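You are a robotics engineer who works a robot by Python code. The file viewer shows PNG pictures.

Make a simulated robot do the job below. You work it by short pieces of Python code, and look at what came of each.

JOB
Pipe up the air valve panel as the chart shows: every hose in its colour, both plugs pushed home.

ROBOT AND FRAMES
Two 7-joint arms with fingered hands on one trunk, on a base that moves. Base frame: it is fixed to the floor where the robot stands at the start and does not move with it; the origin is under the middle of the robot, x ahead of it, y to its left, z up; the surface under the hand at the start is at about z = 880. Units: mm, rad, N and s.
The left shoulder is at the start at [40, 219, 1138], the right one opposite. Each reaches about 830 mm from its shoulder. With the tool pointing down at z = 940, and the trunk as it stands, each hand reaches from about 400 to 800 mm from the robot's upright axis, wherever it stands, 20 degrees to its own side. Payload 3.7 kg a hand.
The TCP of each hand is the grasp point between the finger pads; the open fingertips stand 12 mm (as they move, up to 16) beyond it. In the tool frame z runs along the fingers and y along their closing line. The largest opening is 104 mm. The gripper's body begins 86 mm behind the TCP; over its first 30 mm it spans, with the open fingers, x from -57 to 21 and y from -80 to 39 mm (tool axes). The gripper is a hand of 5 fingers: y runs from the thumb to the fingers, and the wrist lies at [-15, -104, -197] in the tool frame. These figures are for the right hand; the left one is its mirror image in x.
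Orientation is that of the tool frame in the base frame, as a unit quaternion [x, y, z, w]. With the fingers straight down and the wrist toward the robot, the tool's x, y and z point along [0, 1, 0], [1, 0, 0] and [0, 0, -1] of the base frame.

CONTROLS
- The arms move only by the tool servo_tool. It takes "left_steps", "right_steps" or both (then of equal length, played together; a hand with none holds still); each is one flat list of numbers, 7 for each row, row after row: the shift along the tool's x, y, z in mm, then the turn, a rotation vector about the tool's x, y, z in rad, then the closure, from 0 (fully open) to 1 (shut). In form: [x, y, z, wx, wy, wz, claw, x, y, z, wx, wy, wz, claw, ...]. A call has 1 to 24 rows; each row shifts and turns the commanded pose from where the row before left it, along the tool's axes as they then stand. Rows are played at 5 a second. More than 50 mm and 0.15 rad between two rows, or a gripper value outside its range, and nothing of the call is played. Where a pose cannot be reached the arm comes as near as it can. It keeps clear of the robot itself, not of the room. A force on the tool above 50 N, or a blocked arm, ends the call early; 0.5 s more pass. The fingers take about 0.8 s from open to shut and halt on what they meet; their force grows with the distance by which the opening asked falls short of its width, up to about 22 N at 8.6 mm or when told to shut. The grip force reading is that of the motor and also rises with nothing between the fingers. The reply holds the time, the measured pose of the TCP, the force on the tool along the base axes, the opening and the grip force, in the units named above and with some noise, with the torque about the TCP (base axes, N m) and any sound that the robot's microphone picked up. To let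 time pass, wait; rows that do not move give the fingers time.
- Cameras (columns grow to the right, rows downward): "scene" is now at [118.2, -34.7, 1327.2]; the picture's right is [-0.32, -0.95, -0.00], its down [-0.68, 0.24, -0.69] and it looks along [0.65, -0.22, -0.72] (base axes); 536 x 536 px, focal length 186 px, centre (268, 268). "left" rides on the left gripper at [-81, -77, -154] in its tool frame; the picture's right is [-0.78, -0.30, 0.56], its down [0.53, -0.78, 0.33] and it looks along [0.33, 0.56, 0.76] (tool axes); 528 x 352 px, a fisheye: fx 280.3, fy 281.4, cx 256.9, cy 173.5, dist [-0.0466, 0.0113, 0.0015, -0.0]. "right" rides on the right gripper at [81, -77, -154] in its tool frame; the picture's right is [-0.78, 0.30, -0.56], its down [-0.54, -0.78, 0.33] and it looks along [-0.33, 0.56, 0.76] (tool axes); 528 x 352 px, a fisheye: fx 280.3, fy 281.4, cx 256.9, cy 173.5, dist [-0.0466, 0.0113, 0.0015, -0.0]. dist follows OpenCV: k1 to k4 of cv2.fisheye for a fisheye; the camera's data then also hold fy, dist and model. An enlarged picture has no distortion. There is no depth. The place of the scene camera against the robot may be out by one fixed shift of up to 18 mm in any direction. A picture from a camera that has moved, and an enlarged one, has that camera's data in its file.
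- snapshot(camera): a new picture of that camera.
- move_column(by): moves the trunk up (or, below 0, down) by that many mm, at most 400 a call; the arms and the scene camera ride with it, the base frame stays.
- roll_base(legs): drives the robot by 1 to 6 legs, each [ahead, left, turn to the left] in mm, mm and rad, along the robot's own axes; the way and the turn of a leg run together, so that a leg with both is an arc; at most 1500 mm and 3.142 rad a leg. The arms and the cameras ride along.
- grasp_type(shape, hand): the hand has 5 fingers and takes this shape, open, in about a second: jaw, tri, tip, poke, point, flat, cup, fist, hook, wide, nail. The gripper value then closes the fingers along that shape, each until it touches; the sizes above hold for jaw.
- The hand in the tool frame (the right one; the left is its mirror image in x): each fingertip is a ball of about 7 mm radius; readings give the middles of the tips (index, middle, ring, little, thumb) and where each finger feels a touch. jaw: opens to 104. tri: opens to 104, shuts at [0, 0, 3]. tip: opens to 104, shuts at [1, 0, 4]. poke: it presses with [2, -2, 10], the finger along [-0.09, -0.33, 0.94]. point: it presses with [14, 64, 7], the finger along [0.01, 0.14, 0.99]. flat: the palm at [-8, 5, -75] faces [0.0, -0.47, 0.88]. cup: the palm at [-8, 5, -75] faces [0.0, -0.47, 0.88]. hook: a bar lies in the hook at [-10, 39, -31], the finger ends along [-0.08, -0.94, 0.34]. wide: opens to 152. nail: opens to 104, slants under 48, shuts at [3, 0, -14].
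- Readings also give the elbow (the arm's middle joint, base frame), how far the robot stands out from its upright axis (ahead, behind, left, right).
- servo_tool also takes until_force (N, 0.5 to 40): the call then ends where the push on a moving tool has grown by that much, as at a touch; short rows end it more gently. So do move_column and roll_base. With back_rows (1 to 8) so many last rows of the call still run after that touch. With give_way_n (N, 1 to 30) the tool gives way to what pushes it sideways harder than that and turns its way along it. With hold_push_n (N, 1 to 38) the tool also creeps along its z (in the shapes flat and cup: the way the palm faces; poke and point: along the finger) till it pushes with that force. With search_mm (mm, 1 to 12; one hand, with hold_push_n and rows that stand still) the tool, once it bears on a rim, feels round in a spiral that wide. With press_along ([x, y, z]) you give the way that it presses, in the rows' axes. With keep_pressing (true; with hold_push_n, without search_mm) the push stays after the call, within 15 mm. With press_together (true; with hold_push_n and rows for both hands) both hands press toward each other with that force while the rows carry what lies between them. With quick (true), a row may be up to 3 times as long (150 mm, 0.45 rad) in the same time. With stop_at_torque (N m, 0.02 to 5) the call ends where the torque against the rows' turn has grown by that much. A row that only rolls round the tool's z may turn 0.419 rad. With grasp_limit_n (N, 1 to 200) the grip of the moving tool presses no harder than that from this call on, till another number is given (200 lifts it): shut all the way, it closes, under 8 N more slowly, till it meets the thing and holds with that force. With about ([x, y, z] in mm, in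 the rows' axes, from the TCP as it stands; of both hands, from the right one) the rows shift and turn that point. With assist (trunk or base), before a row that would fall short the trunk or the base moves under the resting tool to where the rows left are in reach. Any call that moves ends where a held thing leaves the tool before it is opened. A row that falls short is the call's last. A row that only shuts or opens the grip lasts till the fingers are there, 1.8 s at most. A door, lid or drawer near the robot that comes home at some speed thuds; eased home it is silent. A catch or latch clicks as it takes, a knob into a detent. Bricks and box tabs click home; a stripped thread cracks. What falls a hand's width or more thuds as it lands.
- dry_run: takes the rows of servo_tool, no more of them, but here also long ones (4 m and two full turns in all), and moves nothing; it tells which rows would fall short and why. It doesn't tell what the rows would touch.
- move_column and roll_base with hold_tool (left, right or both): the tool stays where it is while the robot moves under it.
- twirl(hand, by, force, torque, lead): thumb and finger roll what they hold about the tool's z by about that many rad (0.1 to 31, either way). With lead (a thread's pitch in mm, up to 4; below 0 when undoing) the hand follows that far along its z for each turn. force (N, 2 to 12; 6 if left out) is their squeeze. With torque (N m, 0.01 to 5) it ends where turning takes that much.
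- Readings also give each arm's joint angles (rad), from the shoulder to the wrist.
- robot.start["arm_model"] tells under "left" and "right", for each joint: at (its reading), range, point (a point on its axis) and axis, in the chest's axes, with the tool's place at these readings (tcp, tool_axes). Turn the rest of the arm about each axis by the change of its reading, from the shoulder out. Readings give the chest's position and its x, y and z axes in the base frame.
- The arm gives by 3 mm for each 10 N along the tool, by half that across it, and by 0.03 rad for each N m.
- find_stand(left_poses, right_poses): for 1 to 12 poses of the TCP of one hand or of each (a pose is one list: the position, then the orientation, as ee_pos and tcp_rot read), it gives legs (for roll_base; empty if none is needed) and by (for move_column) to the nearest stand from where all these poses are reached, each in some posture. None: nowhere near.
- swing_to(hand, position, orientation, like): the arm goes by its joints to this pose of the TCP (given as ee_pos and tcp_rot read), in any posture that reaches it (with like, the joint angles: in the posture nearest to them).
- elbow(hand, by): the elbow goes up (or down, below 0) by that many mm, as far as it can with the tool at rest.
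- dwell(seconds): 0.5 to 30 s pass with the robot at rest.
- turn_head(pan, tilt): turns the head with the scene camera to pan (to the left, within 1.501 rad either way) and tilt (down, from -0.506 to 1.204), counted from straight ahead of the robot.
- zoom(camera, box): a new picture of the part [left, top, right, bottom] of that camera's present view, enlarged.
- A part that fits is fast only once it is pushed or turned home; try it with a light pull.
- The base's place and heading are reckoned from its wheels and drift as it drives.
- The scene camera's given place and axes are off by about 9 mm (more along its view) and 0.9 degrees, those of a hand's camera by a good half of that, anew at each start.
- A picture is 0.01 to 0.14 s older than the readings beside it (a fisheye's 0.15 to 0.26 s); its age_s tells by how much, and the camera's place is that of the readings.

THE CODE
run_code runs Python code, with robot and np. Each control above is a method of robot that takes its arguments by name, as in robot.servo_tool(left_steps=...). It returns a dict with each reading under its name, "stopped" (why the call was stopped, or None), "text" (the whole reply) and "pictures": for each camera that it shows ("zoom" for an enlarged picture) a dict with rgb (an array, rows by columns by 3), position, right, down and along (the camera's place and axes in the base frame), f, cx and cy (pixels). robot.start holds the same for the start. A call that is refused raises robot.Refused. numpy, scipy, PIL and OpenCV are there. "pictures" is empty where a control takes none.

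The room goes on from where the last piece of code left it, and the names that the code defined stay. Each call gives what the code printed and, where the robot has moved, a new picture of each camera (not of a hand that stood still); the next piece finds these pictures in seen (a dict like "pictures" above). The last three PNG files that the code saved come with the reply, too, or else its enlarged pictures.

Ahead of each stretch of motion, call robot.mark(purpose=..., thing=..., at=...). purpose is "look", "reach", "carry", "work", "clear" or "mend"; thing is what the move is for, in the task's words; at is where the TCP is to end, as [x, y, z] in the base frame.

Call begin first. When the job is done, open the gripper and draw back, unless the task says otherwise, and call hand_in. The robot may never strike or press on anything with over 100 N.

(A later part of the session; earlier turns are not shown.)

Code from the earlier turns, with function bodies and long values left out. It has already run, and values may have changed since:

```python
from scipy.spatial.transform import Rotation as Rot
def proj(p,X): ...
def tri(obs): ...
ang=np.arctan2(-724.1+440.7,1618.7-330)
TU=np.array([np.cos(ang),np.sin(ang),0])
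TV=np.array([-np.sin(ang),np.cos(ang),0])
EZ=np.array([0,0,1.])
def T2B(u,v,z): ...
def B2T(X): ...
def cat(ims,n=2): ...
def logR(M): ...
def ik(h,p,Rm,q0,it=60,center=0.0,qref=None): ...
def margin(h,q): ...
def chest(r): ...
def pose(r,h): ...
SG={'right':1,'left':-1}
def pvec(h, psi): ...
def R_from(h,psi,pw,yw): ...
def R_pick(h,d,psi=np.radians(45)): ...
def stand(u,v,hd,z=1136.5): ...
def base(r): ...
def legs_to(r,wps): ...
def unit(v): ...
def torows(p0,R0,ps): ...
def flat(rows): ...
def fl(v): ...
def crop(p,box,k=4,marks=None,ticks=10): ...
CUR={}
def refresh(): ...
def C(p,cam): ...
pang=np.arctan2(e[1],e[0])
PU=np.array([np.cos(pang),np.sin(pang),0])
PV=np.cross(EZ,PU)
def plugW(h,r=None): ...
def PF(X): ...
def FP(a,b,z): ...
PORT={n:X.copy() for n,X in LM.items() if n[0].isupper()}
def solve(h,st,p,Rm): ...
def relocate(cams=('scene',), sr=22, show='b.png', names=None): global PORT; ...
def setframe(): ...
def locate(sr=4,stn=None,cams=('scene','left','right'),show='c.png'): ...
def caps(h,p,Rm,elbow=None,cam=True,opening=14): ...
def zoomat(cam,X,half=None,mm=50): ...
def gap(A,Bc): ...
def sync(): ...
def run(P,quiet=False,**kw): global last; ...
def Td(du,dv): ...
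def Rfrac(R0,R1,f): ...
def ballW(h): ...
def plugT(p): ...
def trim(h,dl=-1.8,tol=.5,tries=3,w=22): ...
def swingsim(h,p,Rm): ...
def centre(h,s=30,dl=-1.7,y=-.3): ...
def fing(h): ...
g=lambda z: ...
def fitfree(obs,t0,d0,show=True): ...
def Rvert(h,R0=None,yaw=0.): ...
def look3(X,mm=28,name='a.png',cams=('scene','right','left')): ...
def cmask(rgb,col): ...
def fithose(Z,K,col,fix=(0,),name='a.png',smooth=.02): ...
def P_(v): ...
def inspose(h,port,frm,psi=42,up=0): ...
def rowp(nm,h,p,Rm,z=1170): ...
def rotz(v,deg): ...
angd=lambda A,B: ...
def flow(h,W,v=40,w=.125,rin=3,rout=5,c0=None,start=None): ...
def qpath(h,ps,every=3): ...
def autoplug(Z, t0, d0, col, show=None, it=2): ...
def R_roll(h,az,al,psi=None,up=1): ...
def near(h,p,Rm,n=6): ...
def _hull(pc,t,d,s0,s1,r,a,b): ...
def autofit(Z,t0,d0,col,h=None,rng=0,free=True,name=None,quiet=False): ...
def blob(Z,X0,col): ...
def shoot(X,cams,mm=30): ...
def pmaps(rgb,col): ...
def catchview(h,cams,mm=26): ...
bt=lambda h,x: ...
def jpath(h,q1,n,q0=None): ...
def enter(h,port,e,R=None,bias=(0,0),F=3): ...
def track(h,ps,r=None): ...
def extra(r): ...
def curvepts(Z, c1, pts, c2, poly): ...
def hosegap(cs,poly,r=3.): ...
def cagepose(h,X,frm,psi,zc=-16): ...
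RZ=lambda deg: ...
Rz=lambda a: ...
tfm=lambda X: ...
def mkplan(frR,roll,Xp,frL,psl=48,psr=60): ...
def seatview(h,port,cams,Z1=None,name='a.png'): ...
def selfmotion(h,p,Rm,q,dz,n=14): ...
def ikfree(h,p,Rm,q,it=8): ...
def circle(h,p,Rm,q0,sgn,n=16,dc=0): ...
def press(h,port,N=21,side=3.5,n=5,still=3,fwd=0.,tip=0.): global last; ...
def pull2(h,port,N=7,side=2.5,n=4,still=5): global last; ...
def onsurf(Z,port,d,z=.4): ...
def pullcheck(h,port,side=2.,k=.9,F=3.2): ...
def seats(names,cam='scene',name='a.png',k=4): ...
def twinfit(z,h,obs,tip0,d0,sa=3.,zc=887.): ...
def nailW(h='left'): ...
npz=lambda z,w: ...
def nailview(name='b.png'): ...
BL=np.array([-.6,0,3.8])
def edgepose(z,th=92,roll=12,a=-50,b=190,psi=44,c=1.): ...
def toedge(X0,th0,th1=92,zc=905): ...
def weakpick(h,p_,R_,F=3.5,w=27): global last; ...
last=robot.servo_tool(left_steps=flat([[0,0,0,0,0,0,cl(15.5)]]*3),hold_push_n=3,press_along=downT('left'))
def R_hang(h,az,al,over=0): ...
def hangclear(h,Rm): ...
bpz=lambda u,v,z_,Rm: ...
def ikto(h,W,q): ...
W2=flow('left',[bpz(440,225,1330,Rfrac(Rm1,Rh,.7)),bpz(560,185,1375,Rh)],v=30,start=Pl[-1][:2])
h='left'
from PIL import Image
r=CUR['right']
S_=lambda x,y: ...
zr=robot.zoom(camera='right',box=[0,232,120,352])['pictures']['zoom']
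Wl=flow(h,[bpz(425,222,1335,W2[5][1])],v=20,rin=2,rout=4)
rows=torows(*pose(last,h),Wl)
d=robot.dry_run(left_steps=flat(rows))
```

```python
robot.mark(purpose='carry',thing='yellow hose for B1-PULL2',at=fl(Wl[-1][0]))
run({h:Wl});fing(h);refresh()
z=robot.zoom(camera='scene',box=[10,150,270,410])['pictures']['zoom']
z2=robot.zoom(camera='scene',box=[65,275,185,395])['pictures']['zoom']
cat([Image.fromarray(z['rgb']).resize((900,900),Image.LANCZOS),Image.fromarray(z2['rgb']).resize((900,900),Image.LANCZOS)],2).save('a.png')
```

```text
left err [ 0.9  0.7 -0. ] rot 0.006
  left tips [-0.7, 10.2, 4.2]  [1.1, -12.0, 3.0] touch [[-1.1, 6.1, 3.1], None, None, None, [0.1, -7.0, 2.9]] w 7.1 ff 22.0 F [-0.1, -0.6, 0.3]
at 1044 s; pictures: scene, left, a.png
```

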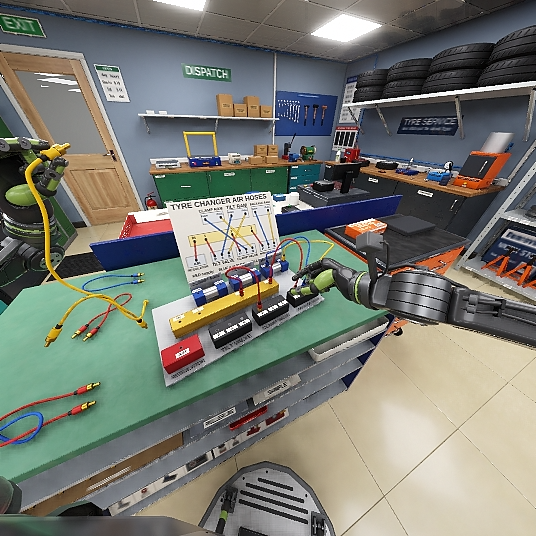

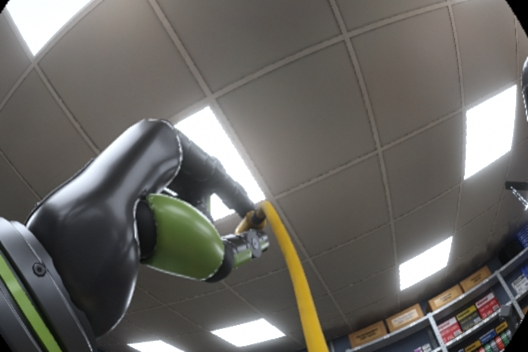

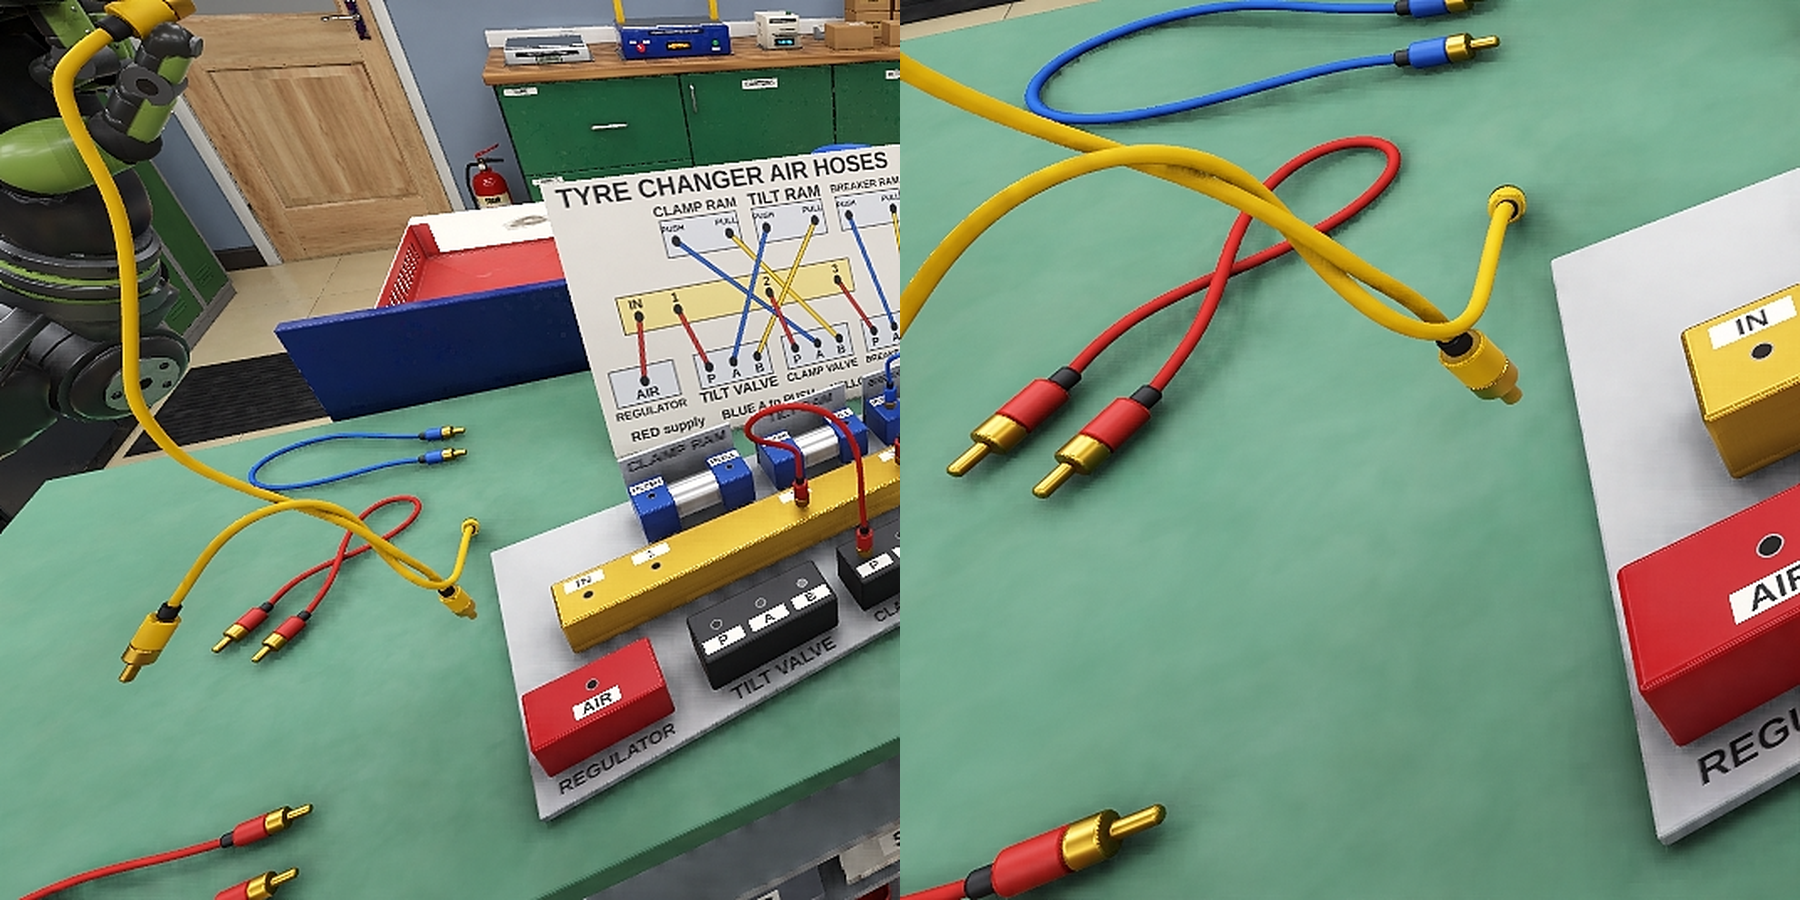

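```python
r=CUR['right'];Image.fromarray(r['rgb']).crop((0,130,200,352)).resize((1000,1110),Image.LANCZOS).save('b.png')
zr=robot.zoom(camera='right',box=[0,170,130,300])['pictures']['zoom']
Image.fromarray(zr['rgb']).resize((900,900),Image.LANCZOS).save('a.png')
```

```text
at 1044 s; pictures: b.png, a.png
```

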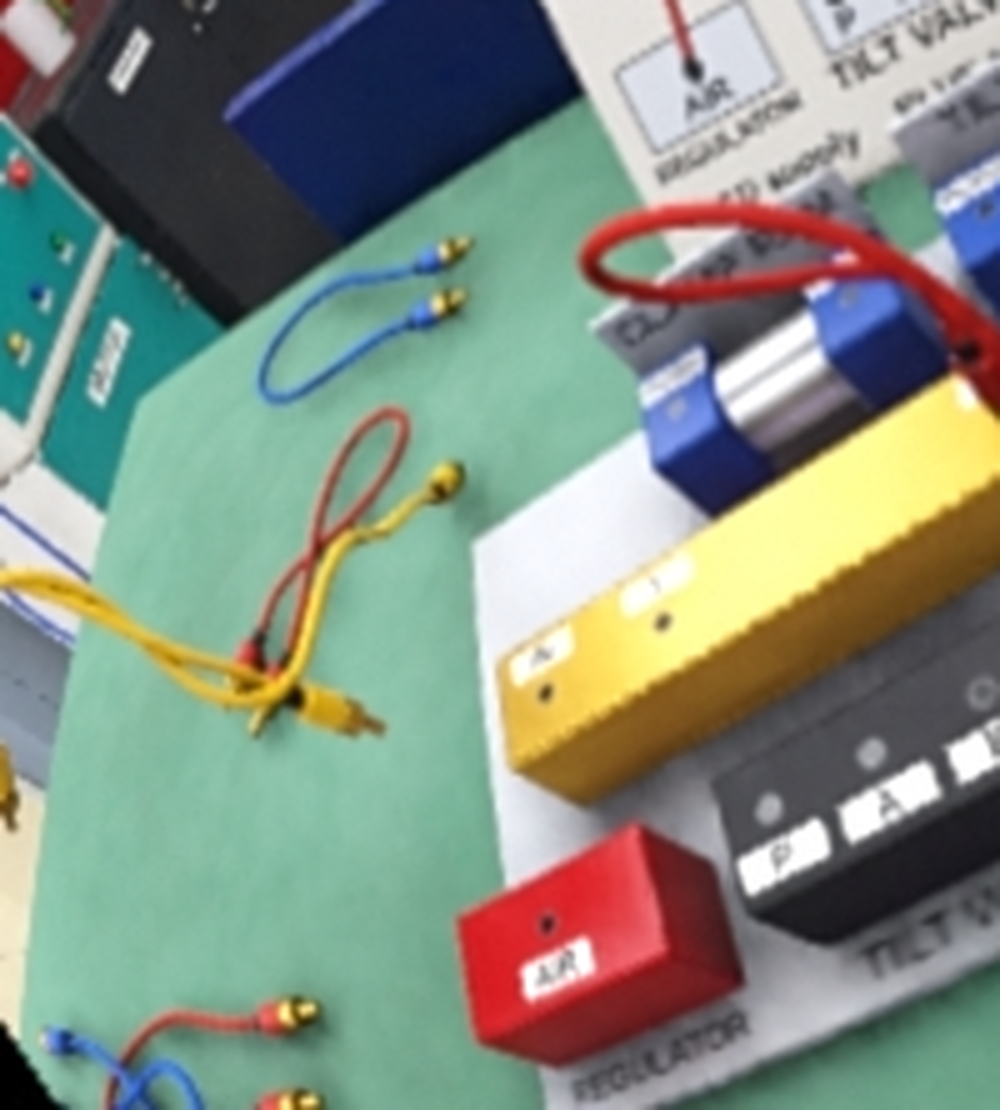

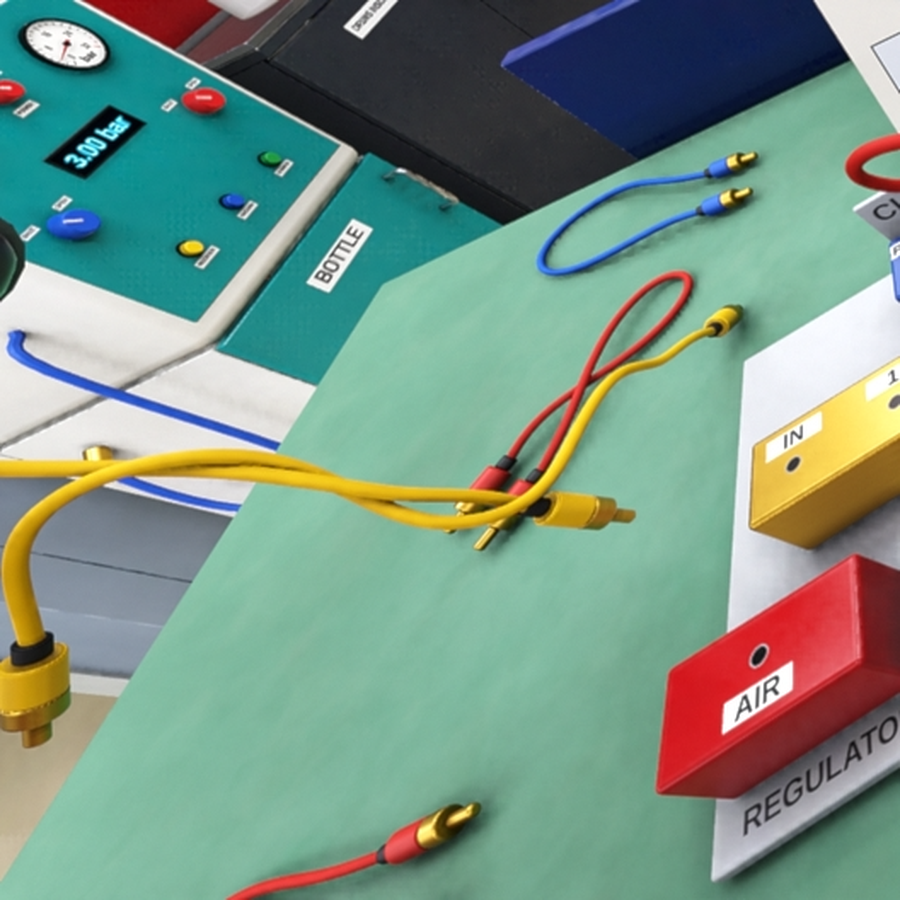

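```python
k=536/900;kr=zr['rgb'].shape[0]/900;print(zr['rgb'].shape)
PT={}
for nm,s_,r_ in (('Y2a tip',(124,680),(36,742)),('Y2a boot',(171,607),(33,645)),('Y2b boot',(471,527),(710,331)),('Y3B boot',(446,592),(528,505)),('Y3B tip',(474,617),(634,516)),('cross1',(295,503),(120,468)),('cross2',(365,530),(330,485))):
    X,e=tri([(C(z,'scene'),s_[0]*k,s_[1]*k),(C(zr,'right'),r_[0]*kr,r_[1]*kr)]);PT[nm]=X;print(nm,np.round(B2T(X)),e)
print(np.round(B2T(ballW('left'))) if callable(ballW) else 0)
```

```text
(528, 528, 3)
Y2a tip [ 281.  147. 1026.] [0.3, 0.3]
Y2a boot [ 311.  163. 1055.] [0.6, 0.6]
Y2b boot [402. 334. 909.] [1.2, 1.2]
Y3B boot [419. 188. 984.] [1.4, 1.4]
Y3B tip [421. 197. 938.] [0.0, 0.0]
cross1 [ 378.  187. 1089.] [0.2, 0.2]
cross2 [ 396.  192. 1045.] [5.1, 5.1]
[ 426.  223. 1335.]
at 1044 s; pictures: none, as the robot has not moved
```

```python
h='right';c,Cm=chest(last)
t=PT['Y2a tip'];d=unit(PT['Y2a tip']-PT['Y2a boot'])
# hoses as polylines
bootL=plugW('left')[0]-47*plugW('left')[1]
Y3poly=np.array([bootL,T2B(385,205,1290),T2B(372,195,1200),T2B(355,183,1135),PT['cross1'],PT['cross2'],PT['Y3B boot'],PT['Y3B tip']])
def catchR(h,t,d,psi,phi,dl=-2.,s=28.):
    y0=unit(np.cross(d,EZ));y1=np.cross(d,y0);yw=np.cos(phi)*y0+np.sin(phi)*y1
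    Rm=R_from(h,psi,d,yw);pt=pvec(h,psi);n=unit(np.cross([0,1.,0],pt));n*=np.sign(n[2])
    tip=np.array([.6*SG[h],0,3.8])+s*pt+dl*n+np.array([0,-.5,0]);return t-Rm@tip,Rm,(tip,pt)
T3=lambda v:np.round([v@TU,v@TV,v[2]],2)
for psi in(60,75,89):
    for phi in range(0,360,30):
        p_,R_,_=catchR(h,t,d,np.radians(psi),np.radians(phi))
        if R_[:,2]@TV<-.2 or R_[2,2]>.45: continue
        mm,q=near(h,p_,R_)
        print(psi,phi,'z',T3(R_[:,2]),'y',T3(R_[:,1]),'m %.2f'%mm,np.round(q,1),'hose %.0f'%hosegap(caps(h,p_,R_),Y3poly),'left %.0f'%gap(caps('left',*pose(last,'left')),caps(h,p_,R_))[0])
```

```text
60 30 z [-1.  -0.   0.2] y [-0.1  0.9 -0.4] m -1.00 [ 1.2 -0.4 -1.7  1.1  1.2  0.1  2.1] hose -5 left 113
60 60 z [-0.9  0.3  0. ] y [ 0.2  0.7 -0.7] m -1.00 [ 0.9 -0.4 -1.4  1.4  0.4 -0.8  2.8] hose 33 left 105
60 90 z [-0.8  0.6 -0.3] y [ 0.6  0.3 -0.8] m -1.00 [ 1.1 -0.4 -1.3  1.4  0.5 -1.5  3. ] hose 54 left 80
60 120 z [-0.5  0.6 -0.7] y [ 0.7 -0.2 -0.7] m -1.00 [ 1.2 -0.4 -1.2  1.1  0.7 -2.   3. ] hose 39 left 47
60 150 z [-0.1  0.4 -0.9] y [ 0.7 -0.6 -0.4] m -1.00 [ 1.8 -0.4 -1.3  0.7  1.4 -2.   3. ] hose 29 left -7
60 180 z [ 0.1  0.1 -1. ] y [ 0.5 -0.9 -0. ] m -1.00 [ 2.1 -0.4 -1.7  0.5  2.1 -2.   3. ] hose 53 left -45
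75 60 z [-0.8  0.5  0.2] y [ 0.2  0.7 -0.7] m -1.00 [ 0.6 -0.4 -1.4  1.4 -0.1 -0.8  3. ] hose 49 left 109
75 90 z [-0.6  0.8 -0.2] y [ 0.6  0.3 -0.8] m -1.00 [ 0.7 -0.4 -1.4  1.4 -0.1 -1.6  3. ] hose 68 left 90
75 120 z [-0.3  0.8 -0.5] y [ 0.7 -0.2 -0.7] m -1.00 [ 0.9 -0.4 -1.3  1.2  0.1 -2.   3. ] hose 74 left 63
75 150 z [ 0.1  0.6 -0.8] y [ 0.7 -0.6 -0.4] m -1.00 [ 1.4 -0.4 -1.2  0.8  0.7 -2.   3. ] hose 70 left 21
75 180 z [ 0.4  0.2 -0.9] y [ 0.5 -0.9 -0. ] m -1.00 [ 2.1 -0.4 -1.7  0.5  1.9 -2.   3. ] hose 78 left 1
89 60 z [-0.7  0.6  0.4] y [ 0.2  0.7 -0.7] m -1.00 [ 0.2 -0.4 -1.3  1.3 -0.5 -0.6  3. ] hose 64 left 109
89 90 z [-0.5  0.9 -0. ] y [ 0.6  0.3 -0.8] m -1.00 [ 0.3 -0.4 -1.4  1.4 -0.6 -1.5  3. ] hose 77 left 99
89 120 z [-0.1  0.9 -0.4] y [ 0.7 -0.2 -0.7] m -1.00 [ 0.5 -0.4 -1.4  1.2 -0.5 -2.   3. ] hose 80 left 75
89 150 z [ 0.2  0.7 -0.7] y [ 0.7 -0.6 -0.4] m -1.00 [ 0.9 -0.4 -1.2  0.9 -0.2 -2.   3. ] hose 81 left 35
89 180 z [ 0.6  0.3 -0.8] y [ 0.5 -0.9 -0. ] m -1.00 [ 1.7 -0.4 -1.5  0.5  1.3 -2.   3. ] hose 83 left 37
89 210 z [ 0.7 -0.2 -0.7] y [ 0.1 -0.9  0.4] m -1.00 [ 1.  -0.4 -2.5  0.1  1.4 -2.   2.8] hose 83 left 0
at 1044 s; pictures: none, as the robot has not moved
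```

```python
def layR(a,b,th,psi,z=897,roll=0):
    d_=Td(np.cos(np.radians(th)),np.sin(np.radians(th)));Rm=Rot.from_rotvec(np.radians(roll)*d_).as_matrix()@R_pick('right',d_,np.radians(psi))
    return FP(a,b,z)-Rm@np.array([.6,0,3.8]),Rm
import time;t0=time.time()
tests={'c75/90':('right',*catchR('right',t,d,np.radians(75),np.radians(90))[:2]),
 'c75/60':('right',*catchR('right',t,d,np.radians(75),np.radians(60))[:2]),
 'c75/130':('right',*catchR('right',t,d,np.radians(75),np.radians(130))[:2]),
 'lay35':('right',*layR(-51,160,35,75)),'lay60':('right',*layR(-51,160,60,75)),
 'B1':('right',*inspose('right','B1',22)),'PULL2':('left',*inspose('left','PULL2',-105,50)),'PULL2b':('left',*inspose('left','PULL2',-85,50)),'Lnow':('left',*pose(last,'left'))}
print(list(tests))
for u,v,hd in((543,-321,55),(543,-321,70),(543,-321,85),(460,-321,55),(460,-321,70),(460,-321,85),(380,-321,55),(380,-321,70),(380,-321,85),(300,-321,55),(300,-321,70)):
    st=stand(u,v,hd,1176);print(u,v,hd,[round(float(solve(hh,st,p_,R_)[0]),2) for hh,p_,R_ in tests.values()])
print(time.time()-t0)
```

```text
['c75/90', 'c75/60', 'c75/130', 'lay35', 'lay60', 'B1', 'PULL2', 'PULL2b', 'Lnow']
543 -321 55 [-1.0, -1.0, -1.0, -1.0, -1.0, 0.33, 0.6, 0.6, 0.35]
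543 -321 70 [-1.0, -1.0, -1.0, -1.0, -1.0, 0.27, 0.6, 0.6, 0.35]
543 -321 85 [-1.0, 0.04, -1.0, 0.19, 0.3, 0.23, 0.33, 0.29, 0.35]
460 -321 55 [-1.0, -1.0, -1.0, -1.0, -1.0, 0.45, 0.6, 0.6, 0.35]
460 -321 70 [-1.0, 0.08, -1.0, 0.09, 0.15, 0.32, 0.47, 0.38, 0.35]
460 -321 85 [0.25, 0.21, -1.0, 0.46, 0.55, 0.15, -1.0, -1.0, 0.35]
380 -321 55 [-1.0, 0.11, -1.0, -1.0, -1.0, 0.59, 0.6, 0.48, 0.35]
380 -321 70 [0.03, 0.24, -1.0, 0.32, 0.37, 0.36, -1.0, 0.06, 0.35]
380 -321 85 [0.5, 0.36, 0.18, 0.6, 0.6, 0.16, -1.0, -1.0, 0.27]
300 -321 55 [0.07, 0.27, -1.0, 0.12, 0.08, 0.6, -1.0, -0.14, 0.35]
300 -321 70 [0.2, 0.4, 0.16, 0.52, 0.55, 0.45, -1.0, -1.0, 0.33]
1.8662374019622803
at 1044 s; pictures: none, as the robot has not moved
```

```python
print([k for k in last if 'stand' in k or 'out' in k],[last[k] for k in last if 'stands out' in k])
def cont(h,st,poses,q=None,p0=None,n=6):
    q=np.array(last[h+'_joint angles']) if q is None else q;p0,R0=p0 or pose(last,h);out=[]
    for p,Rm in poses:
        mm=9
        for f in np.arange(1,n+1)/n:
            q,e,er=ik(h,st[1].T@(p0+(p-p0)*f-st[0]),st[1].T@Rfrac(R0,Rm,f),q,it=25,center=.1);mm=min(mm,margin(h,q) if e<1.5 and er<.015 else -1)
        out.append(round(float(mm),2));p0,R0=p,Rm
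    return out,q
for u,v,hd in((440,-321,74),(460,-321,76),(460,-321,80),(480,-321,80),(500,-321,82),(480,-321,84),(480,-300,80)):
    st=stand(u,v,hd,1176)
    print(u,v,hd,'R catch',[cont('right',st,[catchR('right',t,d,np.radians(ps),np.radians(ph))[:2]])[0][0] for ps,ph in((80,50),(80,65),(80,80),(80,95),(89,80),(89,95))],
      'lay',[round(float(solve('right',st,*layR(-51,160,th_,80))[0]),2) for th_ in(20,40,60)],'B1',cont('right',st,[inspose('right','B1',22)])[0],'PULL2',[round(float(solve('left',st,*inspose('left','PULL2',fr,50))[0]),2) for fr in(-105,-90)])
```

```text
["left joints allow a turn about the tool's z of", 'stands out'] [[496.0, 335.0, 605.0, 495.0]]
440 -321 74 R catch [0.16, 0.12, 0.04, -1.0, -1.0, -1.0] lay [0.2, 0.28, 0.3] B1 [0.16] PULL2 [0.28, 0.25]
460 -321 76 R catch [0.11, 0.08, -1.0, -1.0, -1.0, -1.0] lay [0.19, 0.27, 0.3] B1 [0.11] PULL2 [0.3, 0.27]
460 -321 80 R catch [0.06, -1.0, -1.0, -1.0, -1.0, -1.0] lay [0.29, 0.38, 0.41] B1 [0.06] PULL2 [0.15, 0.16]
480 -321 80 R catch [0.03, -1.0, -1.0, -1.0, -1.0, -1.0] lay [0.23, 0.32, 0.35] B1 [0.03] PULL2 [0.25, 0.23]
500 -321 82 R catch [-1.0, -1.0, -1.0, -1.0, -1.0, -1.0] lay [0.21, 0.31, 0.34] B1 [-1.0] PULL2 [0.27, 0.25]
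480 -321 84 R catch [-1.0, -1.0, -1.0, -1.0, -1.0, -1.0] lay [0.33, 0.42, 0.46] B1 [-1.0] PULL2 [0.09, 0.12]
480 -300 80 R catch [-1.0, -1.0, -1.0, -1.0, -1.0, -1.0] lay [0.27, 0.36, 0.4] B1 [-1.0] PULL2 [0.3, 0.26]
at 1044 s; pictures: none, as the robot has not moved
```

```python
c,Cm=chest(last);print(B2T(c),np.degrees(base(last)[1]-ang))
def ride(h,st):
    p,Rm=pose(last,h);return st[0]+st[1]@Cm.T@(p-c),st[1]@Cm.T@Rm
for u,v,hd in((440,-321,74),(460,-321,77),(470,-315,79),(480,-310,80),(500,-310,82)):
    st=stand(u,v,hd,1176);p0=ride('right',st)
    cs=[cont('right',st,[catchR('right',t,d,np.radians(ps),np.radians(ph))[:2]],p0=p0) for ps,ph in((80,45),(80,60),(80,75),(80,90),(89,75))]
    print(u,v,hd,np.round(B2T(p0[0])),'R catch',[x[0][0] for x in cs],np.round(cs[1][1],1),'lay',cont('right',st,[layR(-51,160,th_,80) for th_ in(60,40,20)],q=cs[1][1],p0=catchR('right',t,d,np.radians(80),np.radians(60))[:2])[0],
      'B1',cont('right',st,[inspose('right','B1',22)],p0=p0)[0],'L',cont('left',st,[pose(last,'left'),W2[-1][:2],inspose('left','PULL2',-105,50,100),inspose('left','PULL2',-105,50)])[0])
```

```text
[ 540.5 -319.1 1175.1] 54.79150675100961
440 -321 74 [ 543.  117. 1082.] R catch [0.21, 0.14, 0.06, -1.0, -1.0] [ 0.3 -0.3 -0.9  1.8 -0.2 -0.8  2.6] lay [0.3, 0.28, 0.21] B1 [0.23] L [0.93, 0.66, 0.27, 0.29]
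460 -321 77 [ 540.  122. 1082.] R catch [0.19, 0.12, 0.04, -1.0, -1.0] [ 0.3 -0.3 -0.9  1.8 -0.3 -0.9  2.7] lay [0.33, 0.3, 0.22] B1 [0.21] L [0.89, 0.64, 0.27, 0.29]
470 -315 79 [ 534.  131. 1082.] R catch [0.18, 0.12, 0.04, -1.0, -1.0] [ 0.3 -0.3 -0.9  1.8 -0.3 -0.9  2.7] lay [0.37, 0.34, 0.26] B1 [0.17] L [0.88, 0.62, 0.27, 0.28]
480 -310 80 [ 537.  137. 1082.] R catch [0.16, 0.11, 0.03, -1.0, -1.0] [ 0.3 -0.3 -1.   1.8 -0.3 -0.9  2.7] lay [0.36, 0.34, 0.26] B1 [0.15] L [0.88, 0.63, 0.29, 0.3]
500 -310 82 [ 541.  138. 1082.] R catch [0.13, 0.08, -1.0, -1.0, -1.0] [ 0.3 -0.3 -1.   1.8 -0.4 -0.9  2.8] lay [0.33, 0.33, 0.24] B1 [0.14] L [0.84, 0.63, 0.32, 0.32]
at 1044 s; pictures: none, as the robot has not moved
```

```python
refresh()
Z={'scene':zoomat('scene',FP(200,40,1040),mm=120),'right':zoomat('right',FP(200,40,1040),mm=120)}
cat([crop(Z[k],(0,0,520,520),2,ticks=25).resize((900,900)) for k in Z],2).save('a.png')
arch2=np.array([FP(227,0,965),FP(225,-5,1050),FP(205,10,1115),FP(160,50,1105),FP(175,80,1030),FP(207,82,965)])
for f in np.linspace(0,1,8):
    st=stand(540.5+(452-540.5)*f,-319.1-2*f,54.8+(76-54.8)*f,1175);p0=ride('right',st);print(PF(p0[0]).round(),round(hosegap(caps('right',*p0,opening=29),arch2)),round(hosegap(caps('right',*p0,opening=29),Y3poly)))
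```

```text
[ 273.  -88. 1081.] 84 377
[ 242.  -71. 1081.] 53 344
[ 211.  -56. 1081.] 29 311
[ 178.  -41. 1081.] 24 279
[ 145.  -27. 1081.] 22 247
[ 112.  -15. 1081.] 30 214
[  77.   -4. 1081.] 35 180
[  43.    7. 1081.] 44 146
at 1044 s; pictures: a.png
```

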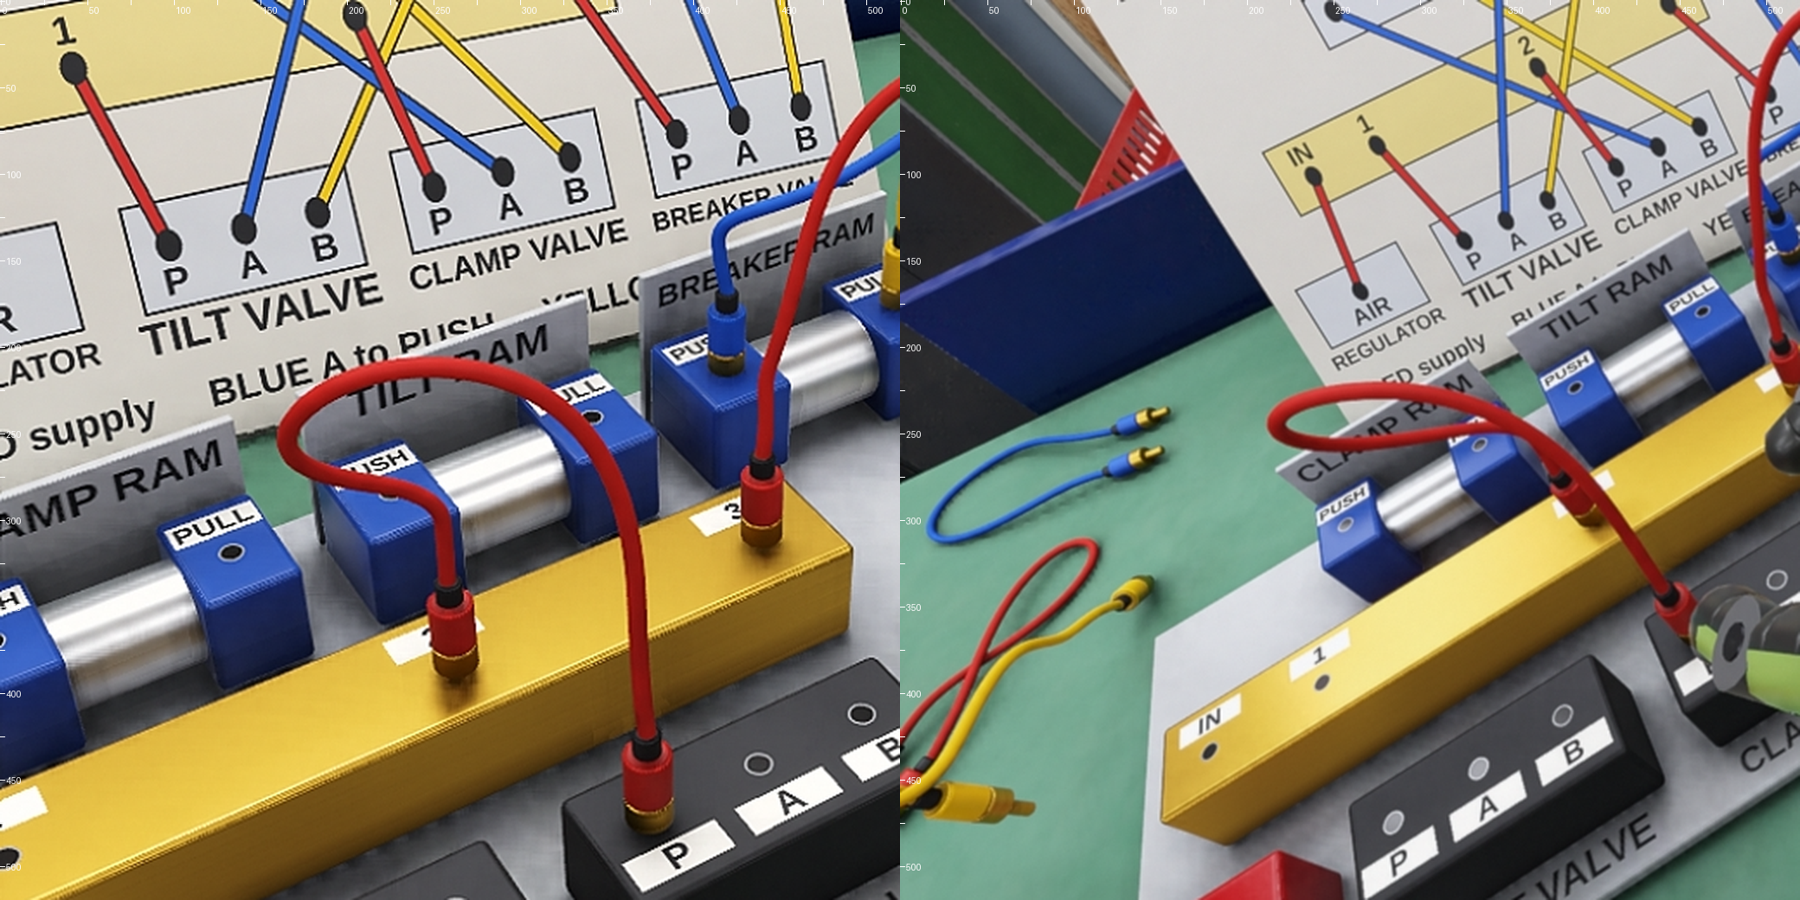

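```python
k_=520/900
sc_=[(648,735),(640,600),(622,500),(580,425),(520,383),(440,367),(360,380),(305,410),(288,445),(320,477),(390,487),(438,520),(450,580)]
rp=[(1668,590),(1610,515),(1550,450),(1480,405),(1400,390),(1330,394),(1285,410),(1274,425),(1300,441),(1360,445),(1430,434),(1490,427),(1530,440),(1558,475)]
rp=[((x-900)*k_,y*k_) for x,y in rp]
A1_=curvepts(Z,'scene',[(x*k_,y*k_) for x,y in sc_[:8]],'right',rp[:8])
A2_=curvepts(Z,'scene',[(x*k_,y*k_) for x,y in sc_[8:]],'right',rp[7:])
arch2=np.r_[A1_,A2_];ARCH2=np.array([PF(x) for x in arch2])
for f in np.linspace(0,1,8):
    st=stand(540.5+(452-540.5)*f,-319.1-2*f,54.8+(76-54.8)*f,1175);p0=ride('right',st);print(PF(p0[0]).round(),round(hosegap(caps('right',*p0,opening=29),arch2)))
```

```text
(374.4, 424.66666666666663) [228.   2. 962.] 0.1
(369.7777777777777, 346.66666666666663) [ 228.    5. 1010.] 0.0
(359.37777777777774, 288.88888888888886) [ 226.    9. 1042.] 0.2
(335.1111111111111, 245.55555555555554) [ 218.   14. 1066.] 0.0
(300.4444444444444, 221.28888888888886) [ 204.   17. 1083.] 0.0
(254.2222222222222, 212.04444444444442) [ 186.   22. 1091.] 0.1
(207.99999999999997, 219.55555555555554) [ 177.   50. 1073.] 0.0
(176.2222222222222, 236.88888888888886) [ 176.   94. 1035.] 0.0
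(166.39999999999998, 257.1111111111111) [ 159.   58. 1055.] 0.1
(184.88888888888886, 275.59999999999997) [ 172.   78. 1024.] 0.0
(225.33333333333331, 281.37777777777774) [ 193.   81. 1010.] 0.0
(253.06666666666663, 300.4444444444444) [206.  82. 990.] 0.0
(260.0, 335.1111111111111) [208.  81. 967.] 0.0
[ 273.  -88. 1081.] 96
[ 242.  -71. 1081.] 67
[ 211.  -56. 1081.] 44
[ 178.  -41. 1081.] 33
[ 145.  -27. 1081.] 29
[ 112.  -15. 1081.] 30
[  77.   -4. 1081.] 38
[  43.    7. 1081.] 44
at 1044 s; pictures: none, as the robot has not moved
```

```python
lg=legs_to(last,[(452,-321,76)]);print(lg)
st=stand(452,-321,76,1175)
robot.mark(purpose='reach',thing='the other yellow hose, wound round the held one',at=fl(ride('right',st)[0]))
last=robot.roll_base(legs=lg,hold_tool='left');print(last['stopped'],extra(last));sync();c,Cm=chest(last)
print(B2T(c),np.degrees(base(last)[1]-ang),B2T(ballW('left')),B2T(pose(last,'right')[0]));fing('left')
relocate(show='c.png');locate(show=None)
```

```text
[[-38.15045531221806, 83.07438413590795, 0.37015803658187196]]
None []
[ 451.2 -318.1 1175.4] 76.44931140695473 [ 422.9  220.2 1335.1] [ 533.7  121.2 1079.5]
  left tips [-0.7, 10.2, 4.2]  [0.3, -12.1, 3.0] touch [[-1.3, 6.1, 4.3], None, None, None, [0.8, -7.8, 3.6]] w 6.7 ff 22.4 F [-0.2, 0.8, -0.1]
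coarse: score 222 th 0.006 shift -6.3 -15.7
code52:35: RuntimeWarning: Mean of empty slice.
  A=np.array([PORT[h['n']][:2] for h in Hh]);Bq=np.array([h['X'][:2] for h in Hh]);a0,b0=A.mean(0),Bq.mean(0)
numpy/_core/_methods.py:144: RuntimeWarning: invalid value encountered in scalar divide
  ret = ret.dtype.type(ret / rcount)
Traceback (most recent call last):
  File "code468", line 6, in <module>
    relocate(show='c.png');locate(show=None)
                           ~~~~~~^^^^^^^^^^^
  File "code65", line 18, in locate
    good=refine(good)
  File "code52", line 36, in refine
    a,b=A-a0,Bq-b0;th=np.arctan2((a[:,0]*b[:,1]-a[:,1]*b[:,0]).sum(),(a*b).sum()+2e3);M=Rz(th)[:2,:2]
                                  ~^^^^^
IndexError: too many indices for array: array is 1-dimensional, but 2 were indexed
at 1048 s; pictures: scene, right, left, c.png
```

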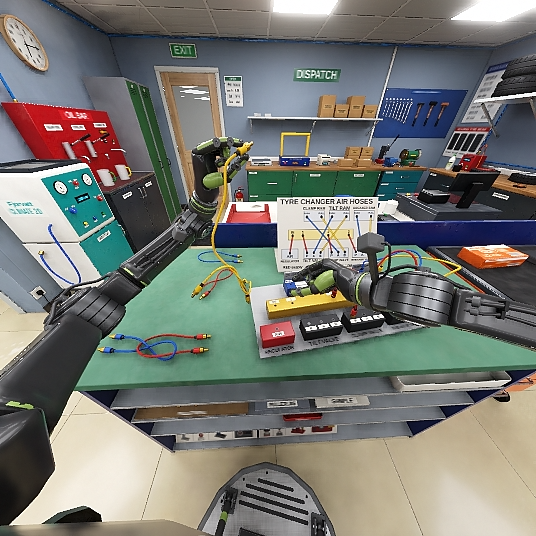

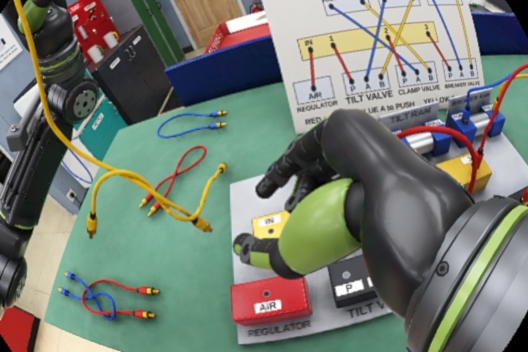

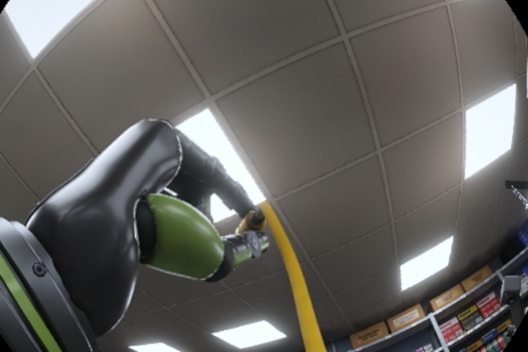

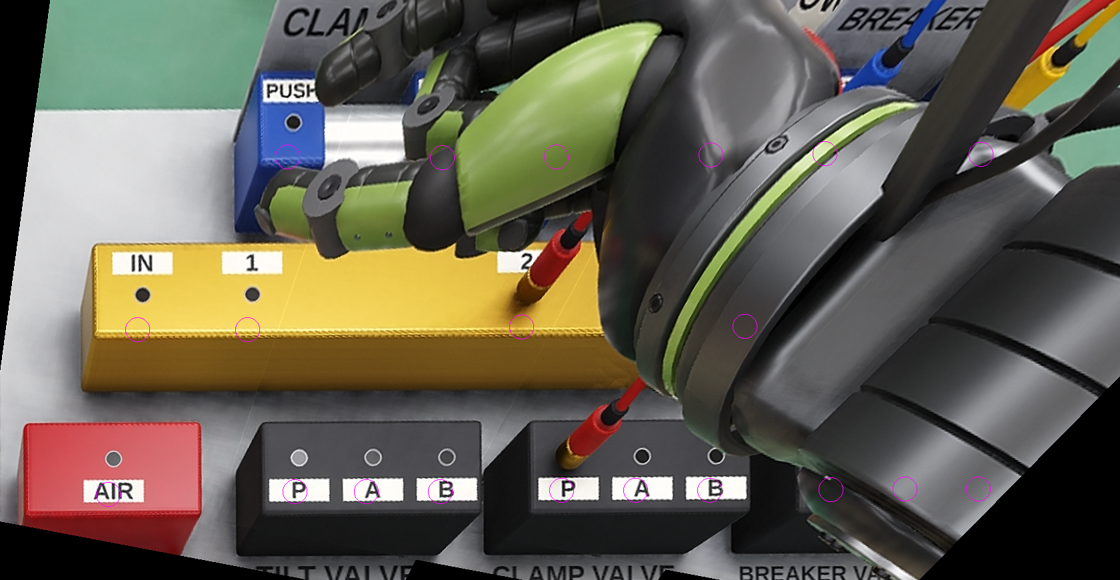

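```python
PORT={n:X+2.6*PU+17.4*PV for n,X in PORT.items()};setframe();good=locate(show='c.png');print(len(good),B2T(PORT['AIR']),np.degrees(pang-ang))
Z={'scene':zoomat('scene',PT['Y2a boot'],mm=45),'right':zoomat('right',PT['Y2a boot'],mm=45)}
cat([crop(Z[k],(0,0,520,520),2,ticks=20).resize((936,936)) for k in Z],2).save('a.png')
```

```text
refine th 0.0007 shift [ 0.4 -0.4] s A1 0.4 0.1 | s A2 0.2 -0.1 | s AIR -0.4 0.6 | s B1 0.4 0.1 | s B2 0.4 0.0 | s IN -0.4 0.4 | s M1 -0.5 0.4 | s P1 -0.8 -0.2 | s PUSH1 0.0 0.2 | r AIR 0.6 -0.1 | r IN 0.5 -0.6 | r P1 -0.4 -0.8
12 [498.6 107.7 930.5] 8.500000000000002
at 1048 s; pictures: c.png, a.png
```

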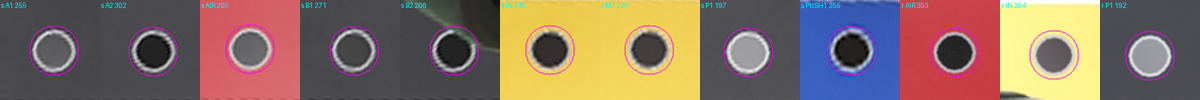

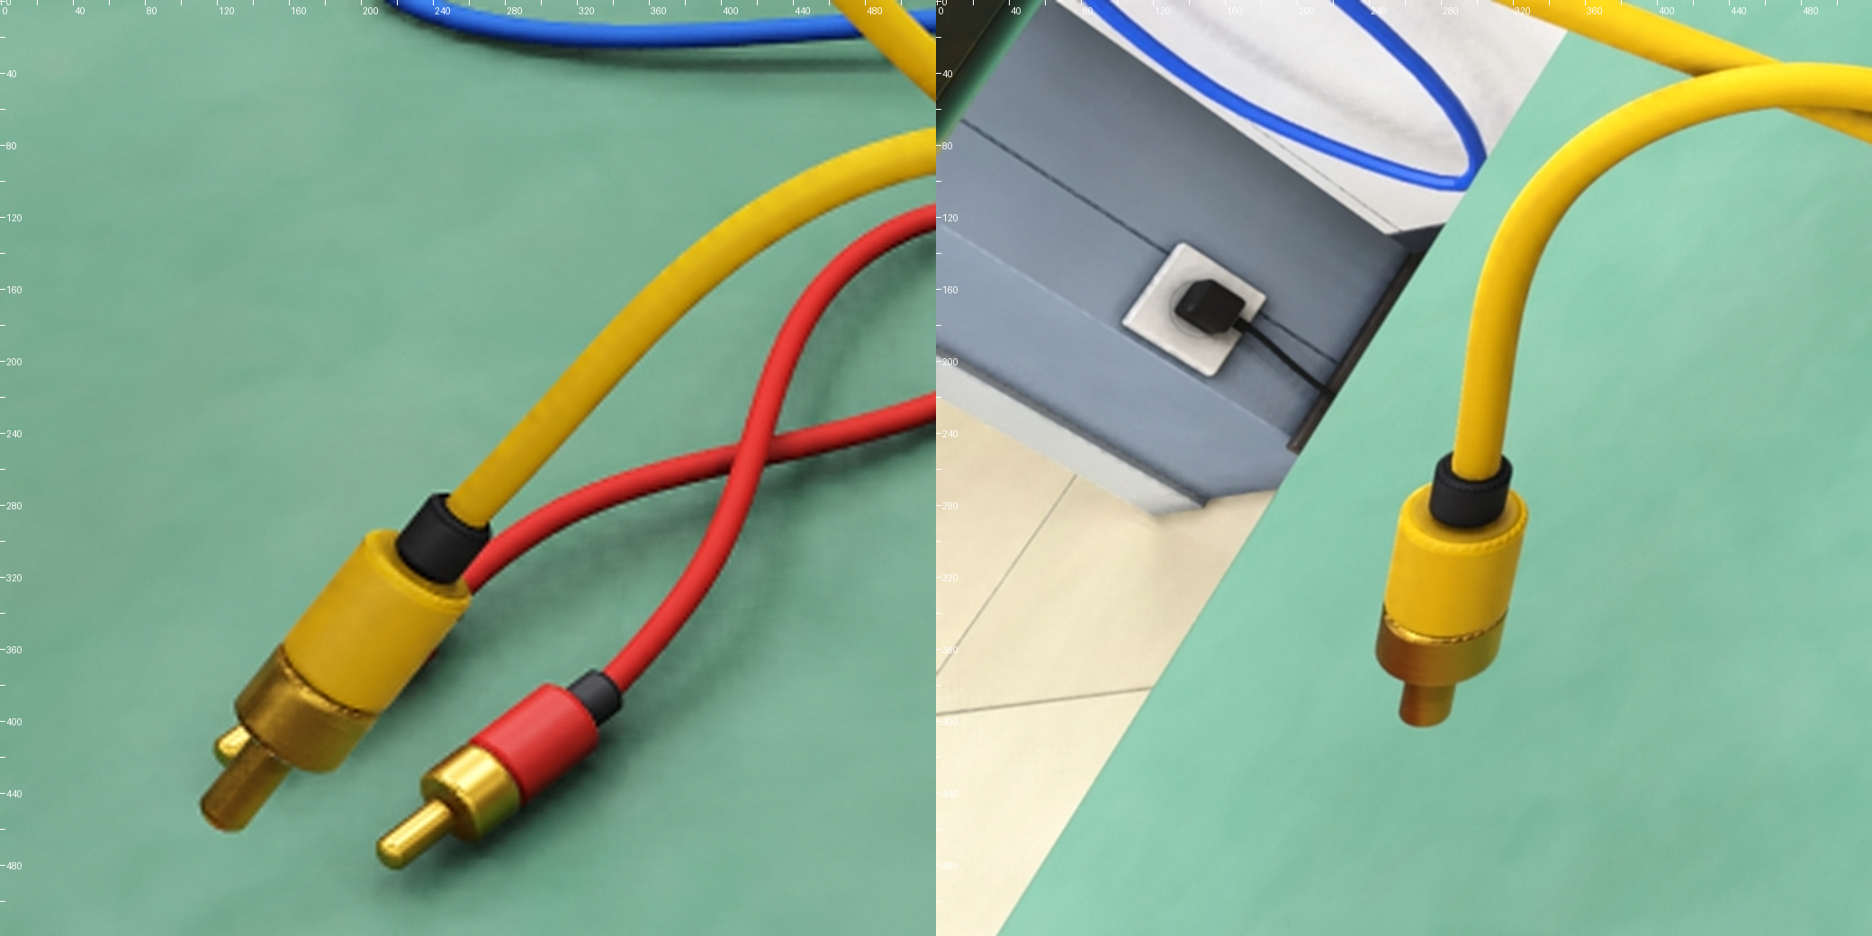

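```python
h='right'
t,d=fitfree([(Z['scene'],'scene',0,(123.5,453),.4),(Z['scene'],'scene',47,(258.9,283.3),.5),(Z['right'],'right',0,(271.7,396),.4),(Z['right'],'right',47,(300,260),.5)],t,d)
print(B2T(t),T3(d));st=(c,Cm)
for ps in(60,70,80,89):
  for ph in(30,45,60,75):
    p_,R_,_=catchR(h,t,d,np.radians(ps),np.radians(ph));m_,q_=cont(h,st,[(p_,R_)])
    print(ps,ph,'z',T3(R_[:,2]),'y',T3(R_[:,1]),m_,np.round(q_,1),'hose %.0f'%hosegap(caps(h,p_,R_,opening=30),Y3poly),'left %.0f'%gap(caps('left',*pose(last,'left')),caps(h,p_,R_))[0],'zmin %.0f'%min(min(a[2],b[2])-r for a,b,r in caps(h,p_,R_,opening=30)))
```

```text
tip [-208.3   70.4 1022.1] dir [-0.7 -0.2 -0.7] res [-0.1  1.8  1.   1.5 -0.3 -1.4 -1.  -1.7]
[ 282.2  146.6 1022.1] [-0.7 -0.3 -0.7]
60 30 z [-1.  -0.   0.2] y [-0.1  0.9 -0.4] [0.36] [ 0.8  0.1 -1.1  1.6  0.9 -0.3  1.9] hose -2 left 115 zmin 959
60 45 z [-1.   0.2  0.1] y [ 0.1  0.8 -0.5] [0.34] [ 0.7 -0.  -1.   1.8  0.4 -0.7  2.3] hose 17 left 113 zmin 970
60 60 z [-0.9  0.3 -0. ] y [ 0.3  0.7 -0.6] [0.29] [ 0.7 -0.1 -1.   1.8  0.2 -1.1  2.5] hose 35 left 106 zmin 981
60 75 z [-0.8  0.5 -0.2] y [ 0.5  0.5 -0.7] [0.2] [ 0.8 -0.2 -1.1  1.8  0.2 -1.4  2.8] hose 48 left 94 zmin 993
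70 30 z [-0.9  0.   0.4] y [-0.1  0.9 -0.4] [0.35] [ 0.6  0.  -1.1  1.6  0.8 -0.2  1.9] hose 8 left 115 zmin 944
70 45 z [-0.9  0.3  0.3] y [ 0.1  0.8 -0.5] [0.3] [ 0.5 -0.1 -0.9  1.7  0.2 -0.6  2.3] hose 28 left 113 zmin 956
70 60 z [-0.9  0.5  0.1] y [ 0.3  0.7 -0.6] [0.22] [ 0.5 -0.2 -1.   1.8 -0.  -1.   2.6] hose 45 left 112 zmin 972
70 75 z [-0.8  0.6 -0.1] y [ 0.5  0.5 -0.7] [0.13] [ 0.6 -0.3 -1.1  1.8 -0.1 -1.4  2.8] hose 57 left 101 zmin 984
80 30 z [-0.8  0.1  0.5] y [-0.1  0.9 -0.4] [0.35] [ 0.5 -0.  -1.   1.5  0.7 -0.1  2. ] hose 21 left 115 zmin 923
80 45 z [-0.8  0.3  0.4] y [ 0.1  0.8 -0.5] [0.21] [ 0.3 -0.2 -0.9  1.7  0.1 -0.5  2.3] hose 40 left 113 zmin 943
80 60 z [-0.8  0.5  0.2] y [ 0.3  0.7 -0.6] [0.14] [ 0.3 -0.3 -1.   1.8 -0.3 -0.9  2.6] hose 55 left 112 zmin 959
80 75 z [-0.7  0.7  0.1] y [ 0.5  0.5 -0.7] [0.06] [ 0.4 -0.3 -1.   1.8 -0.4 -1.3  2.8] hose 66 left 108 zmin 977
89 30 z [-0.8  0.2  0.6] y [-0.1  0.9 -0.4] [0.29] [ 0.4 -0.1 -1.   1.5  0.6  0.1  2. ] hose 34 left 115 zmin 901
89 45 z [-0.8  0.4  0.5] y [ 0.1  0.8 -0.5] [0.11] [ 0.2 -0.3 -0.8  1.7 -0.  -0.3  2.4] hose 51 left 113 zmin 933
89 60 z [-0.7  0.6  0.4] y [ 0.3  0.7 -0.6] [0.06] [ 0.2 -0.3 -0.9  1.8 -0.5 -0.7  2.7] hose 65 left 112 zmin 949
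89 75 z [-0.6  0.8  0.2] y [ 0.5  0.5 -0.7] [-1.0] [ 0.3 -0.4 -1.1  1.7 -0.6 -1.2  3. ] hose 73 left 111 zmin 968
at 1048 s; pictures: none, as the robot has not moved
```

```python
for ps,ph in((62,62),(70,58),(78,52)):
    p_,R_,G_=catchR(h,t,d,np.radians(ps),np.radians(ph));m_,q_=cont(h,st,[(p_,R_)])
    for th_ in(20,35,50,70):
      for b_ in (150,):
        L_=layR(-51,b_,th_,ps);mid=(T2B(320,140,960),Rfrac(R_,L_[1],.45))
        m2,q2=cont(h,st,[mid,L_],q=q_,p0=(p_,R_));print(ps,th_,m_,m2,np.round(q2,1),'turn %.0f'%np.degrees(np.linalg.norm(logR(R_.T@L_[1]))),'pin mid',T3(mid[1]@G_[1]))
```

```text
62 20 [0.27] [0.3, 0.12] [ 1.4 -0.3 -1.7  1.1  0.6 -1.3  0.8] turn 140 pin mid [ 0.3 -0.3 -0.9]
62 35 [0.27] [0.31, 0.25] [ 1.4 -0.2 -1.6  1.2  0.6 -1.2  0.6] turn 148 pin mid [ 0.4 -0.2 -0.9]
62 50 [0.27] [0.32, 0.35] [ 1.4 -0.1 -1.6  1.3  0.7 -1.   0.3] turn 156 pin mid [ 0.3 -0.1 -0.9]
62 70 [0.27] [0.33, 0.44] [ 1.3  0.  -1.6  1.3  1.  -0.8 -0.2] turn 167 pin mid [ 0.3  0.1 -0.9]
70 20 [0.23] [0.29, 0.19] [ 1.4 -0.2 -1.6  1.1  0.7 -1.2  0.8] turn 140 pin mid [ 0.3 -0.3 -0.9]
70 35 [0.23] [0.3, 0.29] [ 1.4 -0.1 -1.6  1.2  0.8 -1.1  0.5] turn 147 pin mid [ 0.3 -0.1 -0.9]
70 50 [0.23] [0.31, 0.36] [ 1.4 -0.  -1.6  1.2  0.9 -1.   0.2] turn 154 pin mid [ 0.3 -0.  -0.9]
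70 70 [0.23] [0.32, 0.41] [ 1.3  0.  -1.5  1.2  1.2 -0.8 -0.4] turn 165 pin mid [ 0.3  0.1 -1. ]
78 20 [0.2] [0.28, 0.26] [ 1.4 -0.1 -1.6  1.1  0.8 -1.2  0.8] turn 139 pin mid [ 0.3 -0.2 -0.9]
78 35 [0.2] [0.29, 0.33] [ 1.4 -0.1 -1.5  1.2  0.9 -1.   0.5] turn 146 pin mid [ 0.3 -0.1 -0.9]
78 50 [0.2] [0.3, 0.37] [ 1.4 -0.  -1.5  1.2  1.1 -0.9  0.1] turn 152 pin mid [ 0.3  0.  -0.9]
78 70 [0.2] [0.31, 0.37] [ 1.3 -0.  -1.4  1.   1.4 -0.9 -0.5] turn 162 pin mid [ 0.2  0.1 -1. ]
at 1048 s; pictures: none, as the robot has not moved
```

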